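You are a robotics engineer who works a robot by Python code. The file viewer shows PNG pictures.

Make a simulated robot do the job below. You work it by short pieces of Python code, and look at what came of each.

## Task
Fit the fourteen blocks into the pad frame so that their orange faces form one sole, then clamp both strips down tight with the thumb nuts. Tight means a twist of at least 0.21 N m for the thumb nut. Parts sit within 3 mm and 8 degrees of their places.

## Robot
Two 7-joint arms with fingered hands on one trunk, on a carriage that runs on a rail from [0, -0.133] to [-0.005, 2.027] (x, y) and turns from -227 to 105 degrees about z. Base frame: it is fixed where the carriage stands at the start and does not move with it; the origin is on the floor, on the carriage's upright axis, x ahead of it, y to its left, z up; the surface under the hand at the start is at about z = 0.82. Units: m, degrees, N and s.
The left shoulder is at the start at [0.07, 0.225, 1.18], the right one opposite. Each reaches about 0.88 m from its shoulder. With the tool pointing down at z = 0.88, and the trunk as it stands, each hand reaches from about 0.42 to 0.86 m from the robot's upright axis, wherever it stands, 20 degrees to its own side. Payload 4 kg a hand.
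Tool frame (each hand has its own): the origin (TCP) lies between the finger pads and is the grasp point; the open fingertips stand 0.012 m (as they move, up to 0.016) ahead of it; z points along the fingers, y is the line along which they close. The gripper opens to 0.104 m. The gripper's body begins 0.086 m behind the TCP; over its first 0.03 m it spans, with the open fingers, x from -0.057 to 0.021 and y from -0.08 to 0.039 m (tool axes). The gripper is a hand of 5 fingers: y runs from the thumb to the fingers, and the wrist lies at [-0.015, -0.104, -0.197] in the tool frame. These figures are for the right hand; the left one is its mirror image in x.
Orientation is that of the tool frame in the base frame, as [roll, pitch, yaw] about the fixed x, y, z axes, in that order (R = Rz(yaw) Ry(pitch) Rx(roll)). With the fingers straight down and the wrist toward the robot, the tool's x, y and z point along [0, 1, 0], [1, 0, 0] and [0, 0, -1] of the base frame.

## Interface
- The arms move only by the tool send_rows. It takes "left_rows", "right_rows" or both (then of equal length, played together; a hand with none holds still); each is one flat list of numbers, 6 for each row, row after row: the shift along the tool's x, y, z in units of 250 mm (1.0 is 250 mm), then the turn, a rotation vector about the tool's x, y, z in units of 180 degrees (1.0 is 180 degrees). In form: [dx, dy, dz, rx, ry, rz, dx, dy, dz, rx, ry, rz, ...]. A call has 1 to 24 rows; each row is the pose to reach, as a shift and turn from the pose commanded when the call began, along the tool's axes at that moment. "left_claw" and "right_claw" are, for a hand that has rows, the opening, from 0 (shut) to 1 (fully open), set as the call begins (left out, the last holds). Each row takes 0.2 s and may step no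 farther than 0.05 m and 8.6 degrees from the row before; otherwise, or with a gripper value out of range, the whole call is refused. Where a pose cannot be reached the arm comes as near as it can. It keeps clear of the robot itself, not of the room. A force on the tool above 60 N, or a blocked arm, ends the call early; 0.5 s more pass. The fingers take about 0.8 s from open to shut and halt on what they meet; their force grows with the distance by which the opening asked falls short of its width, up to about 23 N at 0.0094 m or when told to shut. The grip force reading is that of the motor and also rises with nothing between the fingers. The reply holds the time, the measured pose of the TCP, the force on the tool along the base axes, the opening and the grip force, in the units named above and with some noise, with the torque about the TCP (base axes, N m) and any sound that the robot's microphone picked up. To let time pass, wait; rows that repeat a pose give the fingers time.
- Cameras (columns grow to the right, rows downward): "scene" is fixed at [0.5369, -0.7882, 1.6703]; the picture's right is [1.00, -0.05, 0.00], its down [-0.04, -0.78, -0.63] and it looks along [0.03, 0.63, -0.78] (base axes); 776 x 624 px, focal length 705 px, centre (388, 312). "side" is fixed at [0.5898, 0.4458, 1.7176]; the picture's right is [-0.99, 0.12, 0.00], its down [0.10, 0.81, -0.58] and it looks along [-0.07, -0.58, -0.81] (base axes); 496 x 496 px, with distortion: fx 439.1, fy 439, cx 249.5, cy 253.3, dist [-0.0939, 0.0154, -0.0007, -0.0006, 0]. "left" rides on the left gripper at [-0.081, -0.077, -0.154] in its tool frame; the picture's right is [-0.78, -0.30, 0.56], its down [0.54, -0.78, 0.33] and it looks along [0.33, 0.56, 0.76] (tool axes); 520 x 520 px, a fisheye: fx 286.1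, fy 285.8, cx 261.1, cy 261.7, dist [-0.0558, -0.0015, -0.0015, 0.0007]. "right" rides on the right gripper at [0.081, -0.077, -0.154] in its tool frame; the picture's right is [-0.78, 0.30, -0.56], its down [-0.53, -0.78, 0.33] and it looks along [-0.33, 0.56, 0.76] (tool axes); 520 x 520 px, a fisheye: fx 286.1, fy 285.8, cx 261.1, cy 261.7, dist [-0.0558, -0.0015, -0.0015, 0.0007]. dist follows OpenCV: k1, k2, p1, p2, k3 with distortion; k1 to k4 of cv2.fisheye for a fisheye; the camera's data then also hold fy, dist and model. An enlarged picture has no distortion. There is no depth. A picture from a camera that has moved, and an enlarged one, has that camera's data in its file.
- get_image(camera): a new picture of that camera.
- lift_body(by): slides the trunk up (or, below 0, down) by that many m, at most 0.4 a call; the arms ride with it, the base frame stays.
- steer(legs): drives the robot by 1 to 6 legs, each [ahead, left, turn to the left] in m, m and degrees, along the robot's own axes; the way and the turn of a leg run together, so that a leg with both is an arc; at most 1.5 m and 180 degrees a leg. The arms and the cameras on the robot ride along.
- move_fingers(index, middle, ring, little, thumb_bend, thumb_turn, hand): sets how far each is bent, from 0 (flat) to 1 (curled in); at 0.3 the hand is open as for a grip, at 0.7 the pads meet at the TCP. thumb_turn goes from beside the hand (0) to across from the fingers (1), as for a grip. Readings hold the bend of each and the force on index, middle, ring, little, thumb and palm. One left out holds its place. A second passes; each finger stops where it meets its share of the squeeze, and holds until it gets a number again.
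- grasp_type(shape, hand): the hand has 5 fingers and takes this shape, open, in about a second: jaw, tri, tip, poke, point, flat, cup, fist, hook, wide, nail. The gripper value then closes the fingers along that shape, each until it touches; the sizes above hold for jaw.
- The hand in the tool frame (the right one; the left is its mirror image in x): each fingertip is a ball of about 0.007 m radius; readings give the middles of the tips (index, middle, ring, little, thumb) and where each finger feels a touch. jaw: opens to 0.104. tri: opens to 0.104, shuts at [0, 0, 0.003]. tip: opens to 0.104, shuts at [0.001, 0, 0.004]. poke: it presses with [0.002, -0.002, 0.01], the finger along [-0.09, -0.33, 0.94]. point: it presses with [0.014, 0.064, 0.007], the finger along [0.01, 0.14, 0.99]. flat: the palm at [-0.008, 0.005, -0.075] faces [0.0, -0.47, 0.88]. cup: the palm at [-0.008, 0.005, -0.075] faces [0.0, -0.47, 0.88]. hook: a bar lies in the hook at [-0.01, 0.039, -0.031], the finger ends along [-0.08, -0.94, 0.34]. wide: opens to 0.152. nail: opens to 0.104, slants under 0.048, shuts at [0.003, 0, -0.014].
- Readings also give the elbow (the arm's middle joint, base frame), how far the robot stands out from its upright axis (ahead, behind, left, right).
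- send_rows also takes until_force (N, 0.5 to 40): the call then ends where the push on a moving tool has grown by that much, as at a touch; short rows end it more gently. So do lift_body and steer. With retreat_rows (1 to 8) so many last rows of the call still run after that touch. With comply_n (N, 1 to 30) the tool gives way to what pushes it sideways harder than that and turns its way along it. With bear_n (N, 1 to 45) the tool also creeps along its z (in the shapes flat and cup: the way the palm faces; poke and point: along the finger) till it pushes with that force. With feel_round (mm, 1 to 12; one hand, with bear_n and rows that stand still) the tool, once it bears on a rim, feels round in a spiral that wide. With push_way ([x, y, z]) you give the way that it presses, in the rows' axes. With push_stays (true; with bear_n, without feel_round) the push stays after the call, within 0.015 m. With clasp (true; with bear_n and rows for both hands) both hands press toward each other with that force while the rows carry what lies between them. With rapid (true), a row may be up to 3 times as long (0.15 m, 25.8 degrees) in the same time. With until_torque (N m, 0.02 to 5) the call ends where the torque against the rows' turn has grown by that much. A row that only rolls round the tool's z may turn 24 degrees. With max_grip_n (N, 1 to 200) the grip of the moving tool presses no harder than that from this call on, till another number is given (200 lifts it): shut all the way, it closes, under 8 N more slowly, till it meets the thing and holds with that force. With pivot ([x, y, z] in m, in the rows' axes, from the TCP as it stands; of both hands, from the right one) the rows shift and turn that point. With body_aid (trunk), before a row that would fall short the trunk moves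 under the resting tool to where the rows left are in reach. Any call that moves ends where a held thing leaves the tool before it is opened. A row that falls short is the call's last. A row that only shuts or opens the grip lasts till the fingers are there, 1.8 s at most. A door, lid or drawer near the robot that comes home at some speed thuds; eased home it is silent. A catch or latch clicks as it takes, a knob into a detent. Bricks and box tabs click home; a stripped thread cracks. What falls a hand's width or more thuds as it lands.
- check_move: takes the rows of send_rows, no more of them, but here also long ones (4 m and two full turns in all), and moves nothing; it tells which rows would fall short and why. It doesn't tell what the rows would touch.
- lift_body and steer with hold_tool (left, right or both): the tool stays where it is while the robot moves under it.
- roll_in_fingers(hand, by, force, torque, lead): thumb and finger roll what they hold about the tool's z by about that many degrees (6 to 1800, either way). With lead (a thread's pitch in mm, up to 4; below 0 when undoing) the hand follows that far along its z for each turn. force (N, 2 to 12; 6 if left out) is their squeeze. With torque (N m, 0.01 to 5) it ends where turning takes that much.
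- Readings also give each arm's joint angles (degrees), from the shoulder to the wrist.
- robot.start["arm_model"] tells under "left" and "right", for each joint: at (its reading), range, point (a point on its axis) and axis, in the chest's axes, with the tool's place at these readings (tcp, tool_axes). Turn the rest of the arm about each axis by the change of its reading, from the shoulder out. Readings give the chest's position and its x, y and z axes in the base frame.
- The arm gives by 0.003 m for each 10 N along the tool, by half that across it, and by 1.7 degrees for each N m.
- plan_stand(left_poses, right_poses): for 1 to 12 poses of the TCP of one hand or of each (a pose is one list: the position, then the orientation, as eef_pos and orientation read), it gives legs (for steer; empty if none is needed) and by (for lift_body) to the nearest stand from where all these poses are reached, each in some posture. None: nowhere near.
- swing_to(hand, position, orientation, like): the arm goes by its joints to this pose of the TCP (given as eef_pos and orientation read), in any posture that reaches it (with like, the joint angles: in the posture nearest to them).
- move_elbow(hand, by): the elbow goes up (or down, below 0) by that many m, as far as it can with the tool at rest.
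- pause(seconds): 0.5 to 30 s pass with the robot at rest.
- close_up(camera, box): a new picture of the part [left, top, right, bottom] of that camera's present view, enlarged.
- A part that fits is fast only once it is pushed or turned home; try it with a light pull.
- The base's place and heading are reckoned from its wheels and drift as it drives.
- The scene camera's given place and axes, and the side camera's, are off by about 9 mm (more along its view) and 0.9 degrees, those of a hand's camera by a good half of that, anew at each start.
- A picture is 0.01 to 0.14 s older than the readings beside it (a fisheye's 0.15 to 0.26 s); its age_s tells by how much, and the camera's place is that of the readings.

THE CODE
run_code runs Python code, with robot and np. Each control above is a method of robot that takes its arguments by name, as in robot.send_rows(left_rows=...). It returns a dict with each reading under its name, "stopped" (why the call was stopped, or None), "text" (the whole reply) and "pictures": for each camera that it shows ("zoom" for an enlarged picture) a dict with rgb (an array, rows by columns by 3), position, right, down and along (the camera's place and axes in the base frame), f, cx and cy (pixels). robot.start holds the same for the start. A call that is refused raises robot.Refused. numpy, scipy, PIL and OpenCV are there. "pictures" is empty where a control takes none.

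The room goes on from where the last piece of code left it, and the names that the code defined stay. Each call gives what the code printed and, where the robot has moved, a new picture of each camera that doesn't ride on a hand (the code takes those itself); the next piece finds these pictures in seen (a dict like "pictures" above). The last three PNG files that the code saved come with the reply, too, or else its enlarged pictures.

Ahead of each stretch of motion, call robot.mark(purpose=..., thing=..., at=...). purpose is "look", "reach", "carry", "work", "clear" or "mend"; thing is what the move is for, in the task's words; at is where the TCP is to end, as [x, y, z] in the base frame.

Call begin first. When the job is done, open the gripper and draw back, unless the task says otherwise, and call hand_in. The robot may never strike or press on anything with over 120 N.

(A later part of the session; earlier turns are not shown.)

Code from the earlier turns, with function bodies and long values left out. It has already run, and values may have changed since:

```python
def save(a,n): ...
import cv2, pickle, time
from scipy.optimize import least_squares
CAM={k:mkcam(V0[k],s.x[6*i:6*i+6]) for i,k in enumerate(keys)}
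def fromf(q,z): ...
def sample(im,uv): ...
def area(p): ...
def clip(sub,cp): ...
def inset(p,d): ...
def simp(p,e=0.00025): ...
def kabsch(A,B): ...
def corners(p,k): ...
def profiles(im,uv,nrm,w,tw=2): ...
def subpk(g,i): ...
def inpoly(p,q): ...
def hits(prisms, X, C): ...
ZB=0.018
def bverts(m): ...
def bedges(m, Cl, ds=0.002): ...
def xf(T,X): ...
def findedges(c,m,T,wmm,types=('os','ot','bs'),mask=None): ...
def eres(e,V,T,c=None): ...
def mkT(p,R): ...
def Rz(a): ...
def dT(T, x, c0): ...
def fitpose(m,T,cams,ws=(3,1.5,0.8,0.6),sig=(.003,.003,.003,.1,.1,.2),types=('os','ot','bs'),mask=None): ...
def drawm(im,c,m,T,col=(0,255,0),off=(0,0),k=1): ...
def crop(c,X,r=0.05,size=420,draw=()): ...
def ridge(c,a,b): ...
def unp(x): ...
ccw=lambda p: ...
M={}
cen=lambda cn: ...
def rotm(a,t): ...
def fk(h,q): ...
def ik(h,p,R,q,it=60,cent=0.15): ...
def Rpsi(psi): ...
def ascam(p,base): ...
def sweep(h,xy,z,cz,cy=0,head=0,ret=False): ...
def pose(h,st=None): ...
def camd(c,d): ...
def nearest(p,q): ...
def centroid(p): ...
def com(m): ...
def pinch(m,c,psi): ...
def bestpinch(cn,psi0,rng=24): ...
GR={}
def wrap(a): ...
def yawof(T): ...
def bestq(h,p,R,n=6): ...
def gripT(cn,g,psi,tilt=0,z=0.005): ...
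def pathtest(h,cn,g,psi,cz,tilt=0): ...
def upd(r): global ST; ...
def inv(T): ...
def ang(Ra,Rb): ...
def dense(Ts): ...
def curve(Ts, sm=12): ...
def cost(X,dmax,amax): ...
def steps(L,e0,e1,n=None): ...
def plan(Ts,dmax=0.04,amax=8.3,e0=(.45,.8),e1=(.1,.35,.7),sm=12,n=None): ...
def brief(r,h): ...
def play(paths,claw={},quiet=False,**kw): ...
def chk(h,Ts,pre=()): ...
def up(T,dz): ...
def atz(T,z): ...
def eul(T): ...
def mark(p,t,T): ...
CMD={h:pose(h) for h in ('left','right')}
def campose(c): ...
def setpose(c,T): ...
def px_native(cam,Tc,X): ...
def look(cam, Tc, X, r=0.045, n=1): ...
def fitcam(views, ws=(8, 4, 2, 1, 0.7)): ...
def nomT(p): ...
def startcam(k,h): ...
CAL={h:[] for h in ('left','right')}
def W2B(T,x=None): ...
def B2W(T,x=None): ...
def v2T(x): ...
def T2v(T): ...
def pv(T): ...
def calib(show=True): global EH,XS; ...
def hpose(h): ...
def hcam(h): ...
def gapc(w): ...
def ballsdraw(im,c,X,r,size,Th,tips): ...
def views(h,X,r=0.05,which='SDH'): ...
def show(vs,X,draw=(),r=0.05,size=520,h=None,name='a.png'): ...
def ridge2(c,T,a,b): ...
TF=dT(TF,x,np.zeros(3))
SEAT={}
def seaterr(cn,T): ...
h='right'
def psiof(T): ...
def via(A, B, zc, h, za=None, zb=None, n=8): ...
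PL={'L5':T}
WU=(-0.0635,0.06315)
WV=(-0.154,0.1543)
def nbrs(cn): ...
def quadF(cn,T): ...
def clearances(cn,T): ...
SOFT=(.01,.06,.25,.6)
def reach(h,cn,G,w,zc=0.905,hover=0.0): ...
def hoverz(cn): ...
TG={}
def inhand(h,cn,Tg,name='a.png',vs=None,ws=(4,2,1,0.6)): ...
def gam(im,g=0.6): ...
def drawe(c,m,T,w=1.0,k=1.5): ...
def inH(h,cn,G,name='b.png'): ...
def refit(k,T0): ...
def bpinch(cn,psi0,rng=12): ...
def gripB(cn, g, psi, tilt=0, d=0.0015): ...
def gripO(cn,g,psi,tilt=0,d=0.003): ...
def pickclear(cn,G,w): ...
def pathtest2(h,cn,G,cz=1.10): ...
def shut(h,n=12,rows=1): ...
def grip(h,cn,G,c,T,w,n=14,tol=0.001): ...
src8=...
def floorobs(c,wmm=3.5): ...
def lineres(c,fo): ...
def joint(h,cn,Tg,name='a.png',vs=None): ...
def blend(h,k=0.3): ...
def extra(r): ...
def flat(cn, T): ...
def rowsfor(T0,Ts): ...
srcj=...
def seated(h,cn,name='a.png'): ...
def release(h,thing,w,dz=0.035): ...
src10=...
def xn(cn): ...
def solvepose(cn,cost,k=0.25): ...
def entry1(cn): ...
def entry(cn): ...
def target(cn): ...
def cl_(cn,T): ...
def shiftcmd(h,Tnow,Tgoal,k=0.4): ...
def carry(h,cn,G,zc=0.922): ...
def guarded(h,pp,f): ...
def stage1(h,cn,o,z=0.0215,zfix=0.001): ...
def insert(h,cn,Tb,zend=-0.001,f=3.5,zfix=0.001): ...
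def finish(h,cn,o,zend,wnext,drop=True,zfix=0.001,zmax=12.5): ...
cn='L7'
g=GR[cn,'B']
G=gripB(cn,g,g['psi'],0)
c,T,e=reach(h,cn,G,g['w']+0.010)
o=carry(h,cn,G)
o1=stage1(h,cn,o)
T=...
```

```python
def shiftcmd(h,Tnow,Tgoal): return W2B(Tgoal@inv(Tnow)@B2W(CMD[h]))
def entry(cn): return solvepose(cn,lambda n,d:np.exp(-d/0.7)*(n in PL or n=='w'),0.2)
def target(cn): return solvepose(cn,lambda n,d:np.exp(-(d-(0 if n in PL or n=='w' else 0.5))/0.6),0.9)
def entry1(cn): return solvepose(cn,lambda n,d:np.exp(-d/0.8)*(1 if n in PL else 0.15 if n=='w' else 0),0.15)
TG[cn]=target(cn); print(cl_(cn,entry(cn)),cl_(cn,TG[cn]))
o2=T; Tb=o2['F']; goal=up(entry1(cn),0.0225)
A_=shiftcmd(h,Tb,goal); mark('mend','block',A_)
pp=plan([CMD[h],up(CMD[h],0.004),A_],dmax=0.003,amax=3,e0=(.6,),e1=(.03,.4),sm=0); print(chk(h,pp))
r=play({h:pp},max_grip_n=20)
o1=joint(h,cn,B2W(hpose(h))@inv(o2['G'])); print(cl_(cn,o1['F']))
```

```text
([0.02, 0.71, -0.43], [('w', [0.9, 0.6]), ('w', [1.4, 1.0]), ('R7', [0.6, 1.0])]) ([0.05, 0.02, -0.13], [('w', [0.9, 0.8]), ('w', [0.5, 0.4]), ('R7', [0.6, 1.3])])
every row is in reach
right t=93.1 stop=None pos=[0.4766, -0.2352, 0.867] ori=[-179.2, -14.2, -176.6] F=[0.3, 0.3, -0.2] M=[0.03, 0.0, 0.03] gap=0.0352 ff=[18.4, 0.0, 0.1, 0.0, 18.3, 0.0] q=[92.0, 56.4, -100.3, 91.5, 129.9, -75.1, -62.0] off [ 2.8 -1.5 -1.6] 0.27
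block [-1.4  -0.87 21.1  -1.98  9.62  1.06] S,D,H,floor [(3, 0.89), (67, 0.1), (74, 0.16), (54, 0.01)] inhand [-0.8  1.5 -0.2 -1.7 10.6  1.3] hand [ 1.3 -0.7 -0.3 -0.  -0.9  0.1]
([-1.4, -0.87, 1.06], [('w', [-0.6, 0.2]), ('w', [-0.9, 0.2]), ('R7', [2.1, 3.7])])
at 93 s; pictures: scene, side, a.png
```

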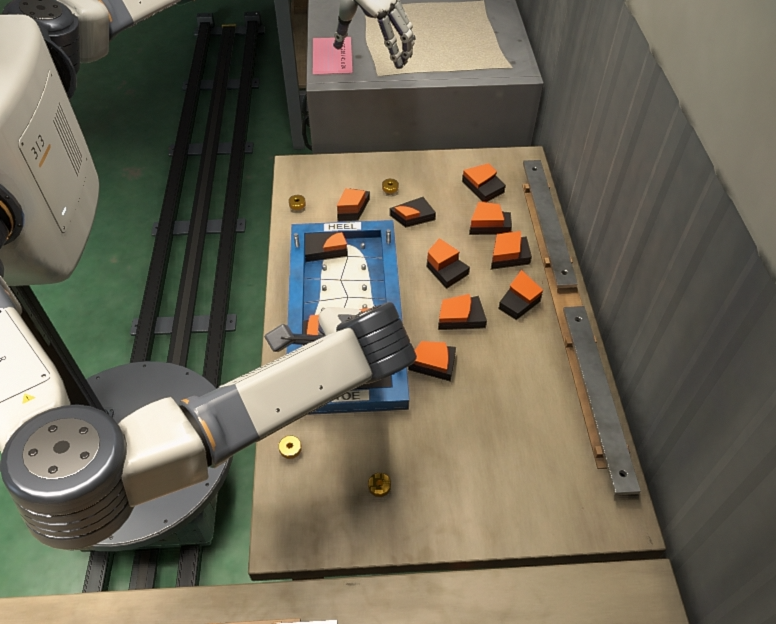

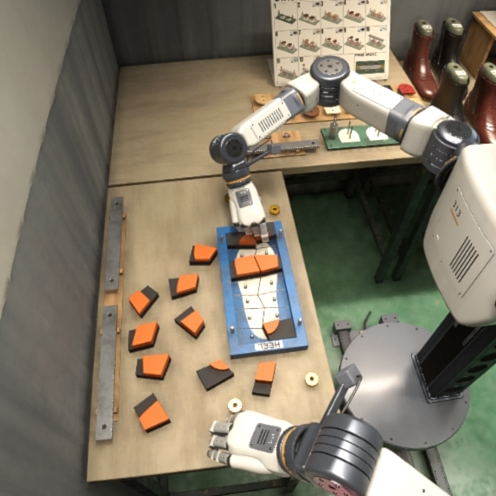

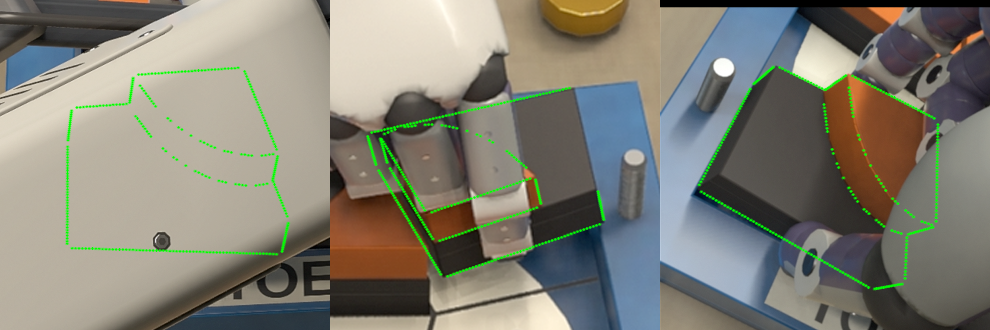

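```python
def adjust(h,cn,o,goal,**kw):
    pp=plan([CMD[h],shiftcmd(h,o['F'],goal)],dmax=0.003,amax=3,e0=(.6,),e1=(.03,.4),sm=0)
    r=play({h:pp},**kw); o1=joint(h,cn,B2W(hpose(h))@inv(o['G'])); print(cl_(cn,o1['F'])); return o1
o1=joint(h,cn,o1['F'],vs=o1['vs'])
o1=adjust(h,cn,o1,up(entry(cn),0.0215))
```

```text
block [-1.4  -0.88 21.1  -1.99  9.62  1.05] S,D,H,floor [(3, 0.92), (68, 0.1), (75, 0.16), (54, 0.01)] inhand [-1.3  0.7  0.3  0.   0.9 -0.1] hand [ 1.3 -0.7 -0.3 -0.  -0.9  0.1]
right t=94.4 stop=None pos=[0.4732, -0.2332, 0.8698] ori=[179.2, -4.4, -177.9] F=[-0.1, 0.3, -1.9] M=[0.02, -0.02, 0.02] gap=0.035 ff=[18.0, 0.0, 0.0, 0.0, 18.0, 0.0] q=[91.7, 62.6, -98.5, 100.3, 125.3, -66.3, -62.8] off [ 1.2 -0.4  0.4] 0.27
block [-2.01  1.13 21.81  0.19  1.2  -2.64] S,D,H,floor [(11, 0.05), (63, 0.03), (68, 0.08), (50, 0.02)] inhand [-2.5 -0.8  2.3  0.2  0.9 -2.4] hand [ 1.7  0.6 -2.8 -0.   0.4  0.3]
([-2.01, 1.13, -2.64], [('w', [-0.4, -2.2]), ('w', [2.9, 0.0]), ('R7', [3.6, 2.2])])
at 94 s; pictures: scene, side, a.png
```

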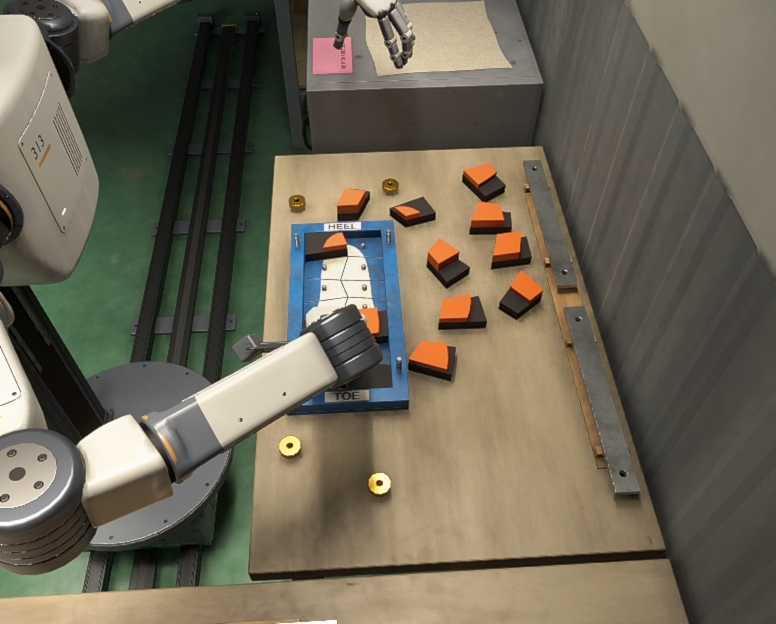

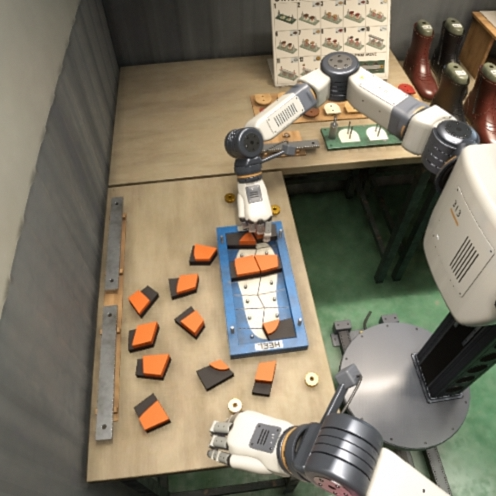

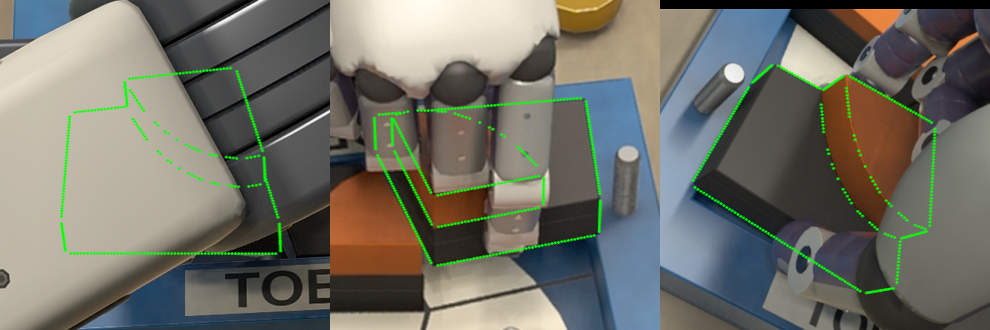

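```python
srcj=r'''
def occl(items):
    def mask(c,Xw):
        hid=np.zeros(len(Xw),bool)
        for m,T,gr in items: hid|=hits([(inset(m['blk'],-gr),0,ZB+gr),(inset(m['org'],-gr),ZB,m['h']+gr)],xf(inv(T),Xw),xf(inv(T),c['C']))
        return hid
    return mask
def rimmask(c,Xw):
    # hidden behind the frame's walls
    X=xf(inv(TF),Xw); C=xf(inv(TF),c['C']); t=np.maximum(0,(ZB+0.0005-X[:,2])/(C[2]-X[:,2])); Q=X+(C-X)*t[:,None]
    return (X[:,2]<ZB+0.0005)&((Q[:,0]<WU[0]+0.001)|(Q[:,0]>WU[1]-0.001)|(Q[:,1]<WV[0]+0.001)|(Q[:,1]>WV[1]-0.001))
def joint(h,cn,Tg,name='a.png',vs=None,free=False):
    m=M[cn]; V=bverts(m); c0=cen(cn); X=xf(Tg,c0)
    if vs is None:
        vs=views(h,X,0.05); vs['W']=look(h,hcam(h),np.r_[X[:2]*0.6+TF[:2,3]*0.4,0.835],0.10)
    Tc0=campose(vs['H']); cc=xf(inv(Tc0),X); best=None
    sig=np.array([.003,.003,.0015,.04,.06,.04]+[.001,.001,.0005,.0015,.0015,.002])
    oth=[k for k in PL if k!=cn and np.linalg.norm((xf(PL[k],cen(k))-X)[:2])<0.125]
    near=[(M[k],PL[k],0.0003) for k in oth if np.linalg.norm((xf(PL[k],cen(k))-X)[:2])<0.09]
    om=occl(near); mk=lambda c,Xw:om(c,Xw)|rimmask(c,Xw)
    def un(x):
        Tc=dT(Tc0,x[6:],cc); return (dT(Tg,x[:6],c0) if free else Tc@inv(Tc0)@dT(Tg,x[:6],c0)),Tc
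    def lms(Tc,T,w):
        c=setpose(vs['W'],Tc); out=[]
        for k in oth:
            e=findedges(c,M[k],PL[k],w,('os','ot'),occl([(m,T,0.002)]+[(M[j],PL[j],0.0003) for j in nbrs(k) if j in PL and j!=cn]))
            if e and len(e['t'])>8: out.append((e,bverts(M[k]),PL[k]))
        return floorobs(c,max(w,1.5)),out
    def lres(Tc,L):
        c=setpose(vs['W'],Tc); return [lineres(c,L[0]),np.concatenate([eres(e,V_,T_,c) for e,V_,T_ in L[1]]+[np.zeros(0)])]
    xh=np.zeros(6)
    for w in (3,1.5,0.8):
        T,Tc=un(np.r_[np.zeros(6),xh]); L=lms(Tc,T,w)
        xh=least_squares(lambda y:np.concatenate([a/0.3 for a in lres(dT(Tc0,y,cc),L)]+[y/sig[6:]]),xh,loss='cauchy',f_scale=max(0.8,w),x_scale=[.001]*3+[.005]*3).x
    ty=('os','ot') if free else ('os','ot','bs')
    for d in (([0,0,0,0],[0,0,4,0],[0,0,8,0]) if free else ([0,0,0,0],[2,0,0,0],[-2,0,0,0],[0,0,0,5],[0,0,0,-5])):
        x=np.r_[np.array(d[:3])/1000,0,np.radians(d[3]),0,xh]
        for w in (3.5,2,1,0.6):
            T,Tc=un(x); eF=[findedges(vs[k],m,T,w,ty,mk) for k in 'SD']; eH=findedges(setpose(vs['H'],Tc),m,T,w,ty,mk)
            def f(x,sp=False):
                T,Tc=un(x); r=[eres(e,V,T) if e else np.zeros(0) for e in eF]+[eres(eH,V,T,setpose(vs['H'],Tc)) if eH else np.zeros(0)]+lres(Tc,L)
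                return r if sp else np.concatenate([a/s_ for a,s_ in zip(r,(.2,.2,.25,.25,.4))]+[x/sig])
            s=least_squares(f,x,loss='cauchy',f_scale=max(0.8,w*1.3),x_scale=([.001]*3+[.02]*3)*2,max_nfev=15); x=s.x
        rr=f(x,True); sc_=sum(np.sum(np.exp(-(a/0.15)**2)) for a in rr)
        if best is None or sc_>best[0]: best=(sc_,x,rr)
    sc_,x,rr=best; T,Tc=un(x)
    print('block',seaterr(cn,T),'S,D,H,floor,lm',[(len(a),round(float(np.median(abs(a))),2) if len(a) else 0) for a in rr],'inhand',np.round(x[:6]*([1000]*3+[57.3]*3),1),'hand',np.round(x[6:]*([1000]*3+[57.3]*3),1))
    save(np.hstack([gam(crop(setpose(vs[k],Tc) if k=='H' else vs[k],X,0.05,330,[(m,T)]),0.8) for k in 'SDH']),name)
    return dict(F=T,Tc=Tc,vs=vs,hp=hpose(h),G=inv(T)@Tc@inv(Tc0)@B2W(hpose(h)))
'''
exec(srcj)
t=time.time(); o1=joint(h,cn,o1['F']); print(cl_(cn,o1['F']),time.time()-t); save(gam(o1['vs']['W']['rgb'],0.8),'b.png')
```

```text
block [-2.03  1.14 21.81  0.24  1.24 -2.64] S,D,H,floor,lm [(10, 0.03), (63, 0.03), (71, 0.11), (77, 0.03), (57, 0.09)] inhand [-1.6 -0.4  2.6  0.1 -0.4 -0.2] hand [ 1.5  0.4 -2.6 -0.   0.4  0.2]
([-2.03, 1.14, -2.64], [('w', [-0.4, -2.2]), ('w', [2.9, 0.0]), ('R7', [3.6, 2.2])]) 9.945923566818237
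at 94 s; pictures: a.png, b.png
```

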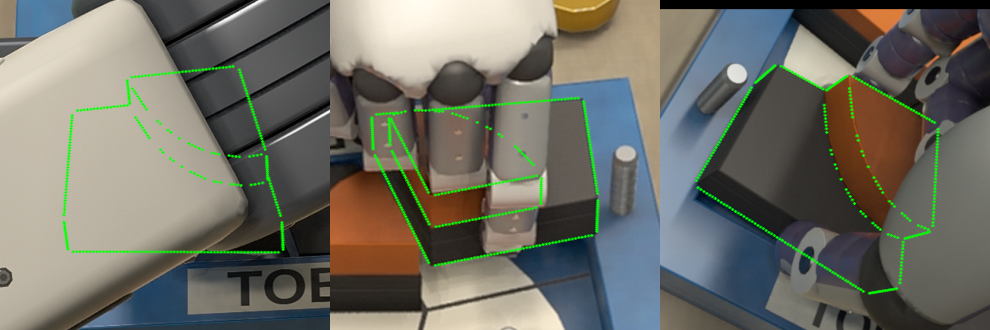

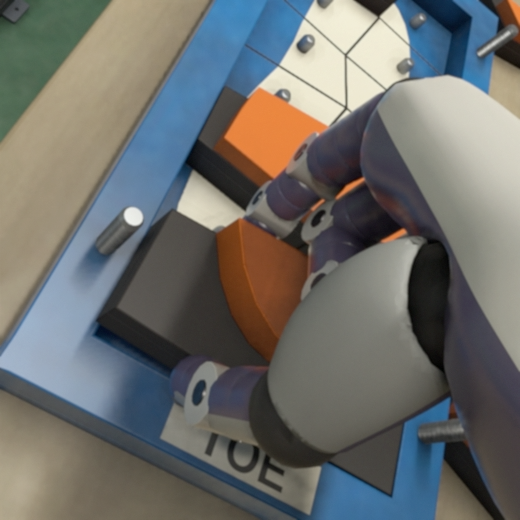

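```python
r=upd(robot.pause(seconds=0.5)); print(brief(r,h))
o1=joint(h,cn,o1['F']); print(cl_(cn,o1['F']))
```

```text
t=94.9 stop=None pos=[0.4732, -0.2332, 0.8699] ori=[179.2, -4.5, -177.9] F=[0.0, -0.2, -0.1] M=[0.03, 0.0, 0.03] gap=0.035 ff=[18.0, 0.0, 0.0, 0.2, 18.0, 0.0] q=[91.7, 62.6, -98.5, 100.3, 125.3, -66.3, -62.8]
block [-1.85  1.36 22.26  0.12  1.12 -2.69] S,D,H,floor,lm [(9, 0.24), (64, 0.03), (69, 0.15), (80, 0.03), (58, 0.17)] inhand [-0.7  1.1  0.5 -0.2 -0.1 -0.1] hand [ 0.9 -0.8 -0.   0.1  0.   0. ]
([-1.85, 1.36, -2.69], [('w', [-0.2, -2.1]), ('w', [3.2, 0.2]), ('R7', [3.4, 2.0])])
at 95 s; pictures: scene, side, a.png
```

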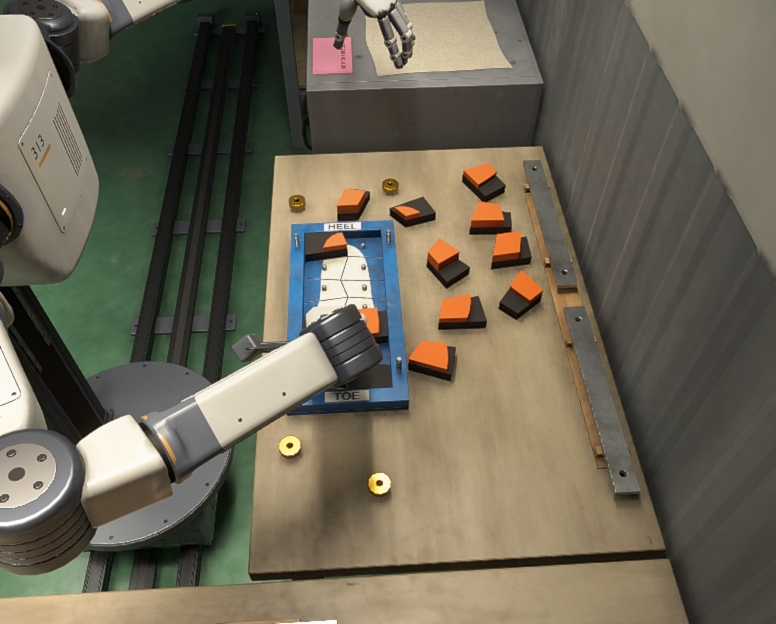

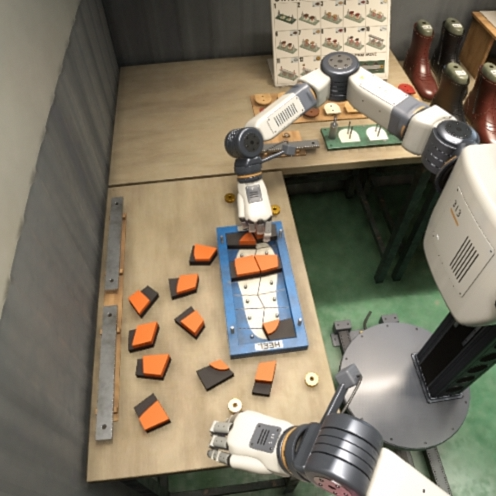

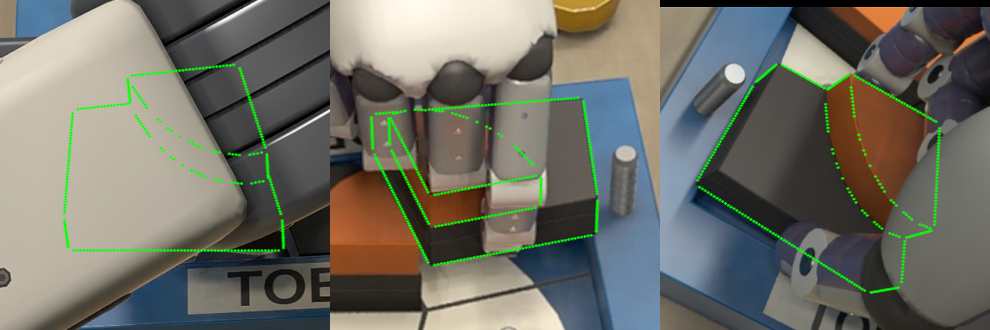

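```python
def refit_placed(ks,held=None):
    for k in ks:
        vs=views(h,xf(PL[k],cen(k)),0.05,'SD'); it=[(M[j],PL[j],0.0003) for j in PL if j!=k and np.linalg.norm(xf(PL[j],cen(j))-xf(PL[k],cen(k)))<0.09]+([held+(0.002,)] if held else [])
        T,inf=fitpose(M[k],PL[k],list(vs.values()),(1.5,1,0.6),sig=(.001,.001,.00001,.00001,.00001,.015),types=('os','ot'),mask=occl(it))
        print(k,seaterr(k,PL[k])[[0,1,5]],'->',seaterr(k,T)[[0,1,5]],inf['info'],np.round(inf['sd'][[0,1,5]]*[1000,1000,57],2)); PL[k]=T
def adjust(h,cn,o,goal,**kw):
    pp=plan([CMD[h],shiftcmd(h,o['F'],goal)],dmax=0.003,amax=3,e0=(.6,),e1=(.4,),sm=0)
    r=play({h:pp+pp[-1:]*2},**kw); o1=joint(h,cn,B2W(hpose(h))@inv(o['G'])); print(cl_(cn,o1['F'])); return o1
def minclear(cn,T): return min(d.min() for k,d in clearances(cn,T) if k in PL or k=='w')*1000
refit_placed(['R7','L5','R5','L1'],(M[cn],o1['F'])); TG[cn]=target(cn); print(cl_(cn,entry(cn)))
o1=adjust(h,cn,o1,up(entry(cn),0.0205))
```

```text
R7 [-0.72  0.35 -1.21] -> [ 0.43  0.67 -0.08] [None, (79, 160, 0.12)] [0.08 0.06 0.26]
L5 [ 0.7  -0.41 -0.34] -> [-0.11 -0.48  0.2 ] [None, (106, 215, 0.05)] [0.04 0.04 0.12]
R5 [ 0.01 -0.59 -0.17] -> [ 0.02 -0.55 -0.2 ] [(30, 200, 0.05), (86, 166, 0.05)] [0.07 0.03 0.1 ]
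L1 [ 0.78 -0.29  0.59] -> [ 0.69 -0.2   0.84] [(69, 169, 0.06), (67, 171, 0.07)] [0.04 0.04 0.16]
([0.43, 0.9, 0.01], [('w', [1.2, 1.2]), ('w', [1.3, 1.4]), ('R7', [1.3, 1.2])])
right t=95.8 stop=None pos=[0.4745, -0.2336, 0.8668] ori=[179.2, -3.3, -175.1] F=[-0.6, 0.0, -1.5] M=[-0.01, 0.02, 0.0] gap=0.035 ff=[18.1, 0.0, 0.0, 0.0, 18.0, 0.0] q=[92.6, 61.9, -100.0, 99.8, 125.9, -66.5, -66.1] off [ 0.6 -0.5 -0.9] 0.31
block [ 0.04  1.03 19.38  0.2  -0.06  0.17] S,D,H,floor,lm [(8, 0.08), (62, 0.04), (64, 0.08), (74, 0.02), (55, 0.14)] inhand [ 0.2  0.3 -0.5  0.2 -0.   0.1] hand [ 0.6 -1.   0.1 -0.   0.   0. ]
([0.04, 1.03, 0.17], [('w', [0.8, 0.9]), ('w', [1.4, 1.6]), ('R7', [1.6, 1.6])])
at 96 s; pictures: scene, side, a.png
```

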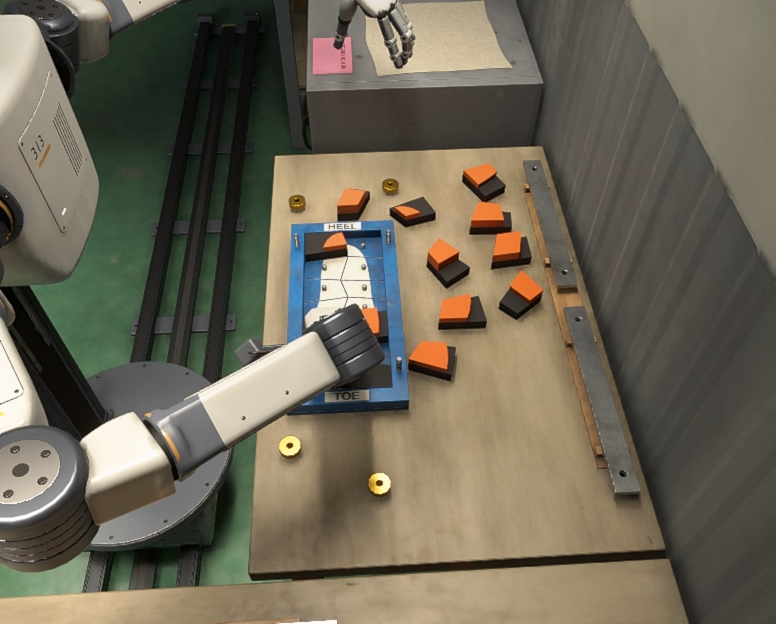

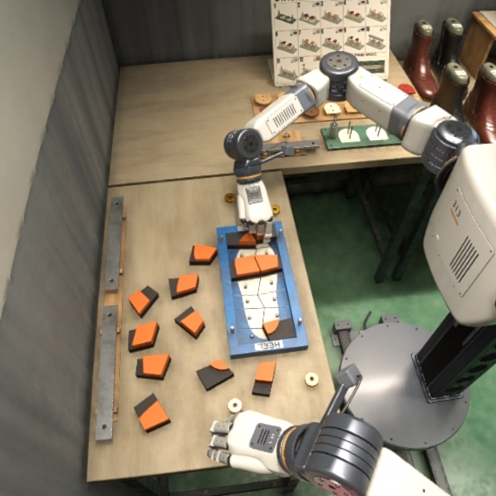

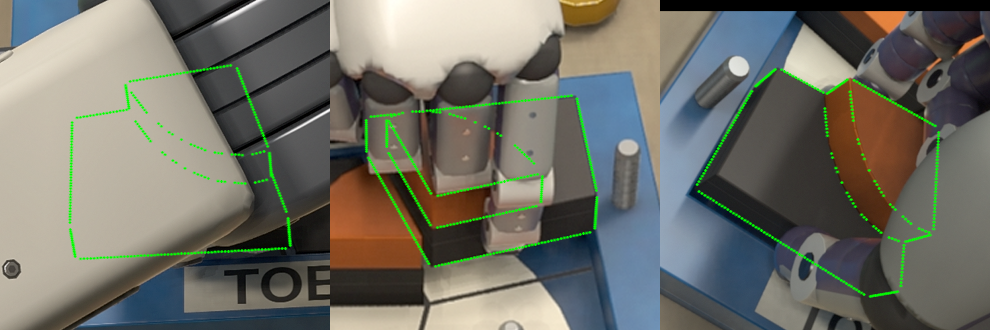

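```python
def finish(h,cn,o,zend,wnext,drop=True,zfix=0.001,zmax=13.5):
    r,zb=insert(h,cn,o['F'],zend=zend,zfix=zfix)
    if drop or zb>0.003:
        o2=joint(h,cn,B2W(hpose(h))@inv(o['G']),'b.png'); e=seaterr(cn,o2['F'])
        if e[2]>zmax or np.hypot(e[0],e[1])>1.7 or np.abs(e[3:5]).max()>4: print('NOT RELEASED'); return o2
    release(h,'block',wnext); T,vs=seated(h,cn); e=seaterr(cn,T); blend(h,0.12)
    if abs(e[2])<0.9 and np.abs(e[3:5]).max()<1.8: PL[cn]=flat(cn,T); print('SEATED',cn)
    else: print('CHECK',cn)
    return T
def release(h,thing,w,dz=0.035):
    T=up(CMD[h],dz); mark('clear',thing,T)
    return play({h:[CMD[h]]+plan([CMD[h],T],dmax=0.02,e0=(.4,.9),e1=(.3,))+[T]},claw={h:gapc(w)},quiet=True)
mark('carry','block',shiftcmd(h,o1['F'],TG[cn]))
T=finish(h,cn,o1,0.006,0.056,zfix=0.0005)
```

```text
right t=97.4 stop=stopped in row 5 (right hand): the force on the tool changed by as much as was asked; the commanded pose now lies on the row's line, as far along as the tool got pos=[0.4757, -0.2319, 0.8628] ori=[179.2, -3.3, -175.1] F=[-1.1, 0.2, 0.3] M=[0.04, -0.01, -0.02] gap=0.0354 ff=[18.5, 0.1, 0.0, 0.0, 18.3, 0.0] q=[91.9, 61.8, -99.7, 99.5, 125.7, -66.3, -66.3] off [1.6 2.2 8.6] 0.56
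block bottom about 15.4 mm
block [ 2.15  1.41 15.77  0.86 -4.89  0.48] S,D,H,floor,lm [(6, 0.08), (55, 0.03), (55, 0.09), (76, 0.02), (57, 0.09)] inhand [-0.   0.2 -0.2  0.6 -4.8  0.4] hand [ 0.7 -1.6  1.4  0.1 -0.   0. ]
NOT RELEASED
at 97 s; pictures: scene, side, b.png
```

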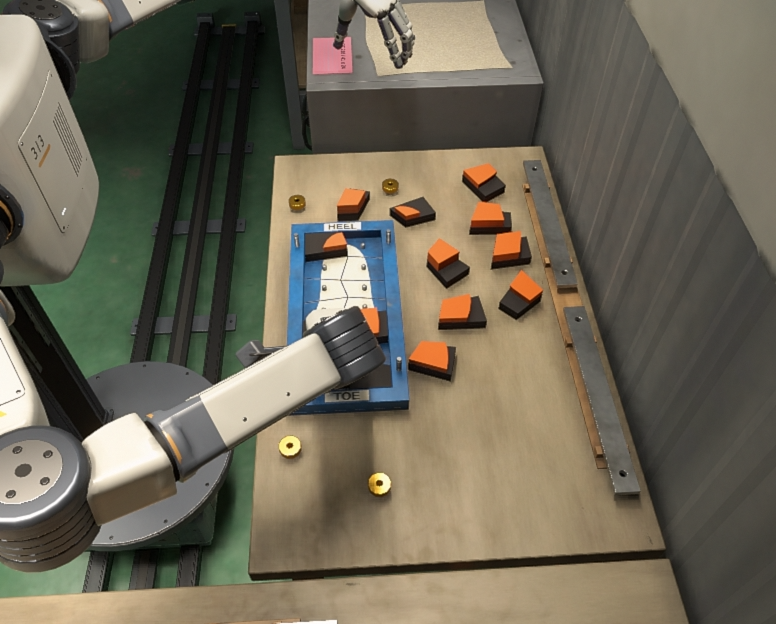

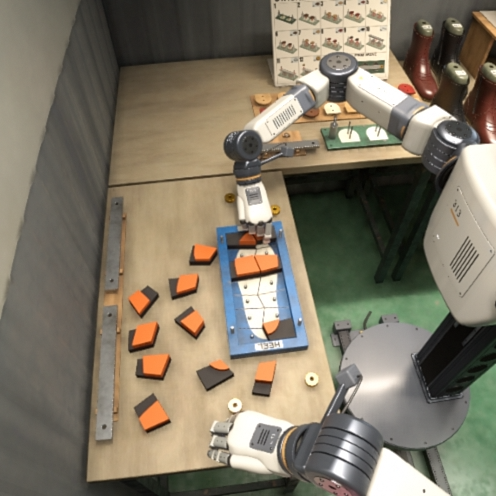

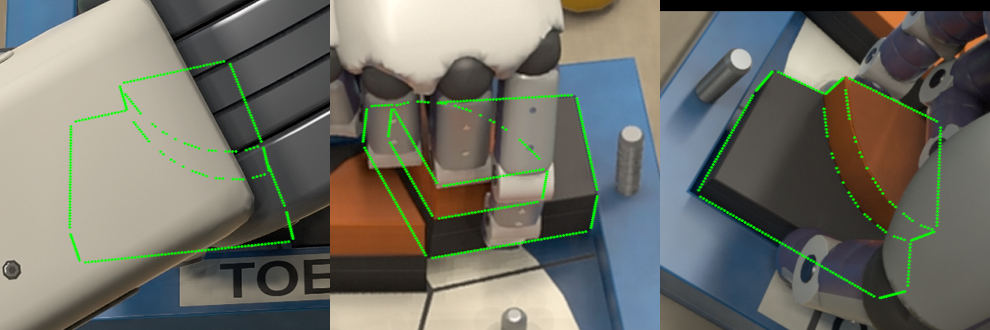

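```python
o2=T; print(cl_(cn,o2['F']))
ims=[]
for k,X in (('D',xf(TF,[-0.005,-0.12,0.02])),('S',xf(TF,[0.003,-0.145,0.02])),('H',xf(TF,[0.01,-0.145,0.02]))):
    c=look('side',campose(CAM['D']),X,0.03,n=3) if k=='D' else look('scene',campose(CAM['S']),X,0.03,n=3) if k=='S' else look('right',o2['Tc'],X,0.04,n=2)
    c['rgb']=gam(c['rgb'],0.5)
    ims.append(np.vstack([crop(c,X,0.04,560),crop(c,X,0.04,560,[(M['R7'],PL['R7'],(255,255,0)),(M[cn],o2['F'])])]))
save(np.hstack(ims),'a.png')
print(np.round(quadF('R7',PL['R7'])*1000,1).tolist(),np.round(xf(inv(TF)@o2['F'],np.c_[M[cn]['blk'],np.zeros(4)])*1000,1).tolist())
```

```text
([2.15, 1.41, 0.48], [('w', [2.9, 3.2]), ('w', [1.6, 2.2]), ('R7', [-0.6, -0.4])])
[[-9.7, -106.8], [4.1, -152.8], [63.1, -152.9], [63.2, -115.8]] [[-60.6, -113.2, 13.5], [-60.3, -152.4, 13.0], [4.4, -151.8, 18.5], [-9.6, -105.8, 18.0]]
at 97 s; pictures: a.png
```

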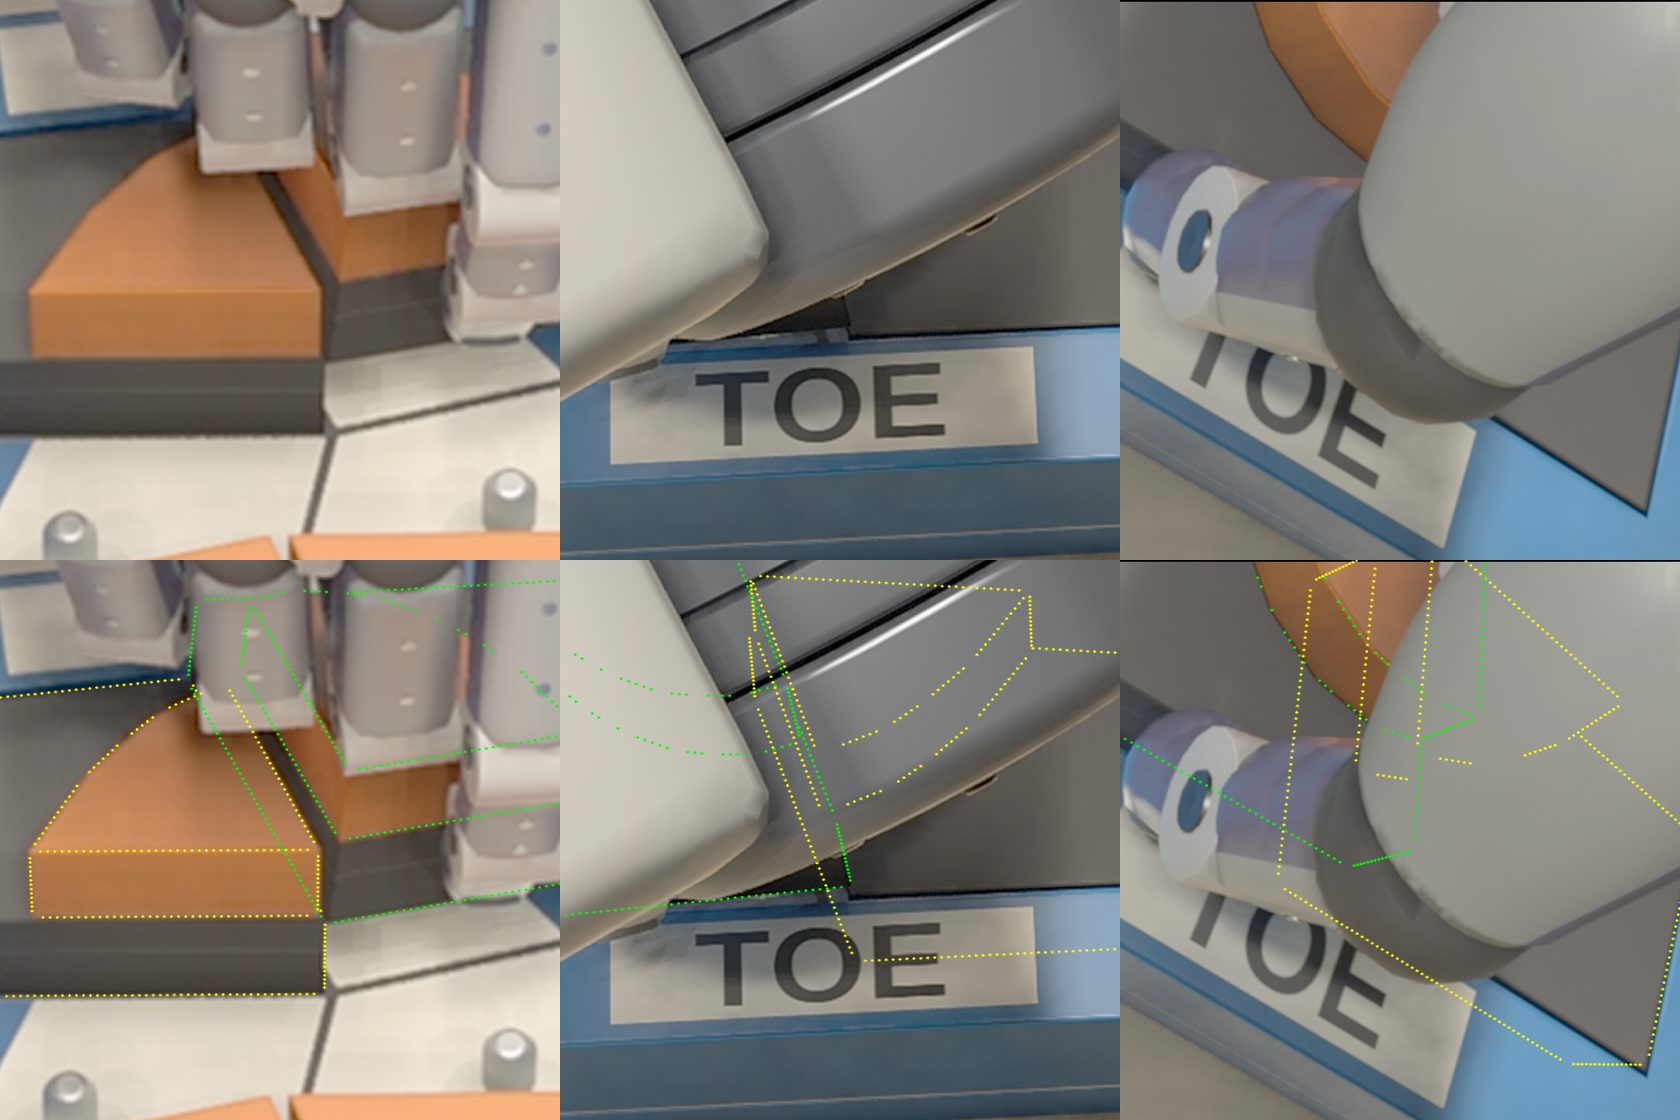

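```python
N=CMD[h].copy(); N[:3,3]+=[-0.0014,-0.0004,0]
pp=plan([CMD[h],N],dmax=0.0008,e0=(),e1=(),sm=0); r=play({h:pp+pp[-1:]*2})
o1=joint(h,cn,B2W(hpose(h))@inv(o2['G'])); print(cl_(cn,o1['F']))
```

```text
right t=98.2 stop=None pos=[0.4752, -0.2334, 0.8622] ori=[179.2, -3.2, -175.1] F=[0.7, -0.2, -0.3] M=[0.0, -0.02, -0.03] gap=0.0351 ff=[18.5, 0.0, 0.0, 0.1, 18.5, 0.0] q=[91.8, 62.1, -99.6, 99.8, 125.6, -66.3, -66.4] off [2.4 0.5 0.1] 0.61
block [ 1.95  0.37 15.47  0.87 -5.09  1.77] S,D,H,floor,lm [(4, 0.09), (60, 0.03), (52, 0.09), (75, 0.02), (57, 0.1)] inhand [ 0.9  0.3 -0.4  0.  -0.2  1.3] hand [ 0.5 -1.9  1.9  0.  -0.   0.1]
([1.95, 0.37, 1.77], [('w', [2.3, 3.5]), ('w', [-0.1, 2.0]), ('R7', [-0.8, 0.6])])
at 98 s; pictures: scene, side, a.png
```

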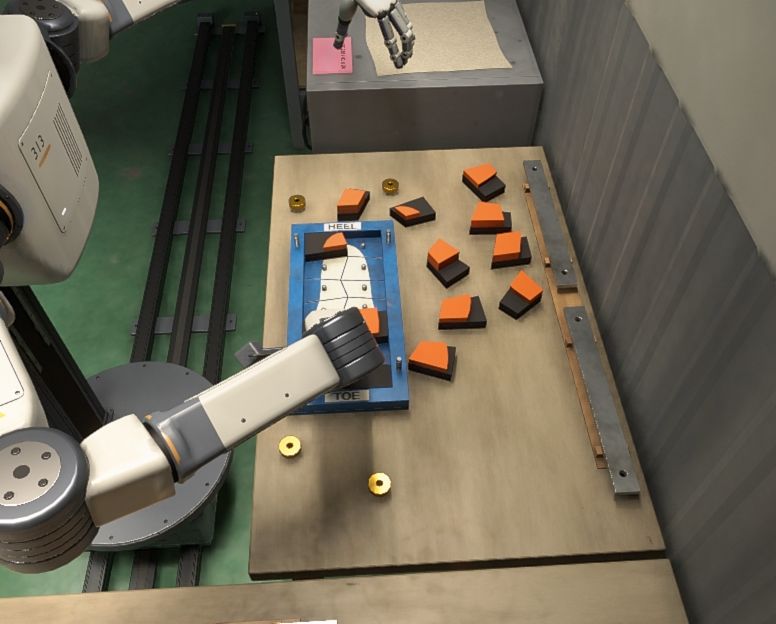

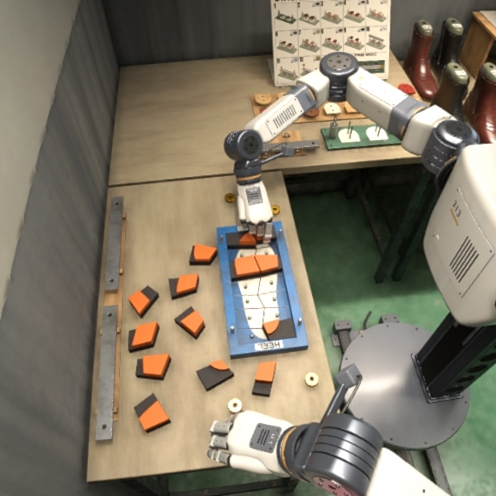

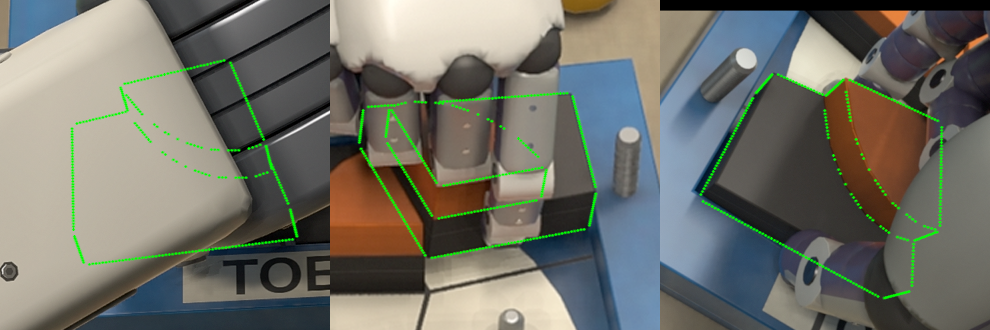

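```python
def bp(cn,x,y,z,tilt=0,yaw=0,roll=0,base=None):
    c0=cen(cn); c0[2]=0
    return dT(SEAT[cn] if base is None else base,np.r_[x/1000,y/1000,z/1000,np.radians([roll,tilt,yaw])],c0)
Tfree=dT(o2['F'],-np.r_[0,0.0002,-0.0002,np.radians([0.6,-4.8,0.4])],cen(cn)); GB=inv(Tfree)@o2['F']@o2['G']
Th=o1['F']@o1['G']
def cmdfor(T): return shiftcmd(h,Th,T@GB)
W=[CMD[h],cmdfor(bp(cn,1.8,1.0,16.8,-5)),cmdfor(bp(cn,0.2,1.0,16.6,-5)),cmdfor(bp(cn,0.1,0.9,14.0,0))]
pp=[]
for a,b in zip(W,W[1:]): pp+=plan([a,b],dmax=0.0012,amax=1.7,e0=(),e1=(),sm=0)
print(len(pp)); r=play({h:pp+pp[-1:]*2})
o1=joint(h,cn,B2W(hpose(h))@inv(GB)); print(cl_(cn,o1['F']))
```

```text
8
right t=100.3 stop=None pos=[0.4747, -0.2317, 0.8618] ori=[179.5, -3.4, -175.3] F=[0.3, 0.4, -0.9] M=[0.0, 0.02, -0.01] gap=0.035 ff=[18.1, 0.0, 0.0, 0.1, 18.1, 0.1] q=[91.4, 61.8, -99.2, 99.8, 125.0, -66.3, -65.6] off [1.5 1.  1.7] 0.45
block [-0.07  1.58 14.64 -0.01 -0.39  0.02] S,D,H,floor,lm [(0, 0), (45, 0.02), (52, 0.09), (75, 0.01), (57, 0.05)] inhand [ 0.1  0.1 -0.1  0.1 -0.4  0.1] hand [ 0.6 -1.6  1.8  0.  -0.  -0. ]
([-0.07, 1.58, 0.02], [('w', [0.7, 0.7]), ('w', [2.0, 2.1]), ('R7', [1.6, 1.5])])
at 100 s; pictures: scene, side, a.png
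```

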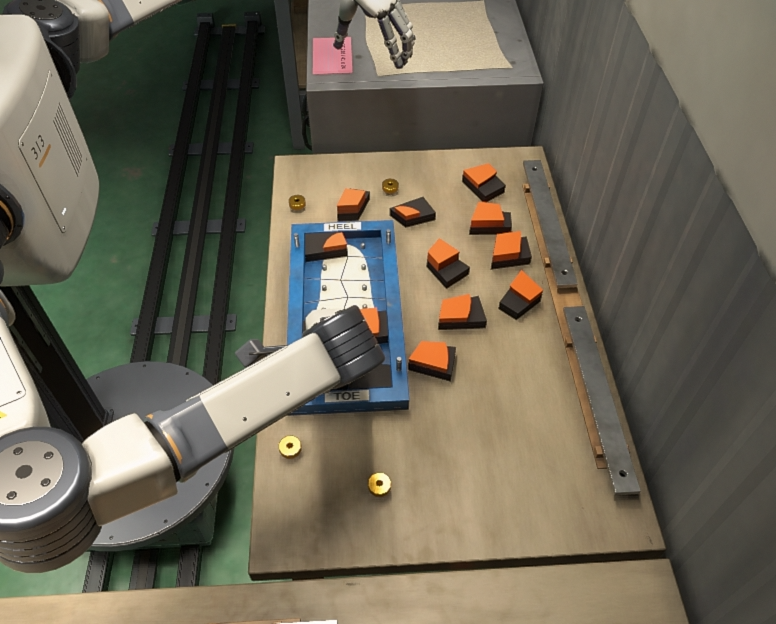

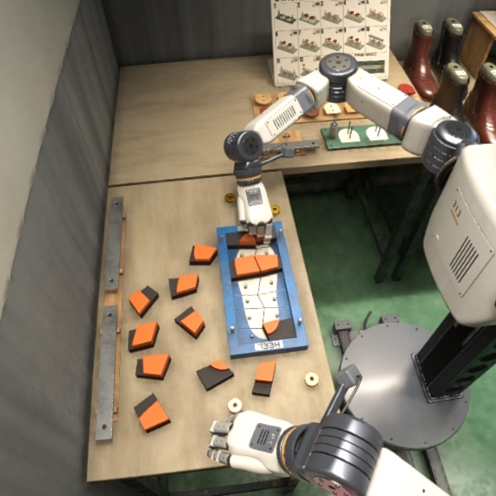

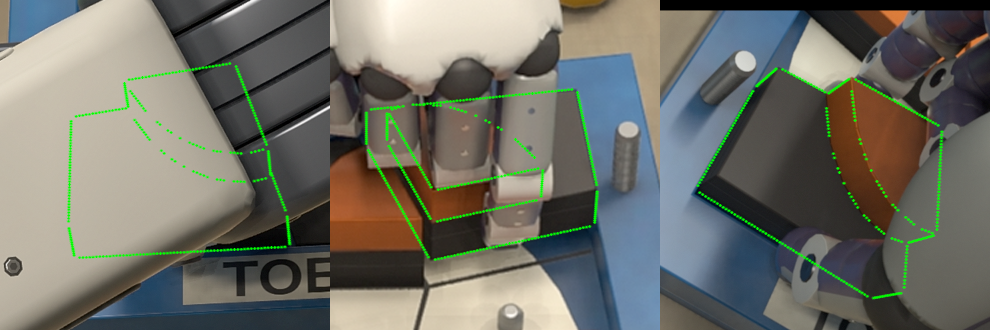

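```python
T=finish(h,cn,o1,0.006,0.056)
```

```text
right t=101.6 stop=stopped in row 4 (right hand): the force on the tool changed by as much as was asked; the commanded pose now lies on the row's line, as far along as the tool got pos=[0.4749, -0.2335, 0.8585] ori=[179.5, -4.0, -175.3] F=[-0.8, 0.4, 0.4] M=[-0.03, -0.01, -0.03] gap=0.035 ff=[18.6, 0.1, 0.0, 0.1, 19.3, 0.0] q=[90.8, 61.7, -99.0, 99.3, 125.0, -66.6, -65.8] off [1.3 0.8 7.1] 0.33
block bottom about 11.3 mm
block [-0.14  0.1  10.75  0.16  0.47  0.69] S,D,H,floor,lm [(1, 0.0), (46, 0.05), (51, 0.15), (75, 0.02), (57, 0.06)] inhand [ 0.  -0.2  0.3  0.3  0.4  0.7] hand [ 0.5 -1.6  0.3 -0.1  0.   0. ]
block [ 0.16  0.49 -0.23  0.39 -0.12  0.68] S,D,H,floor,lm [(12, 0.1), (51, 0.04), (49, 0.07), (80, 0.02), (91, 0.09)] inhand [ 0.1  0.4 -0.2  0.4 -0.1  0.7] hand [ 0.3 -2.  -0.9 -0.  -0.2  0. ]
SEATED L7
at 104 s; pictures: scene, side, b.png, a.png
```

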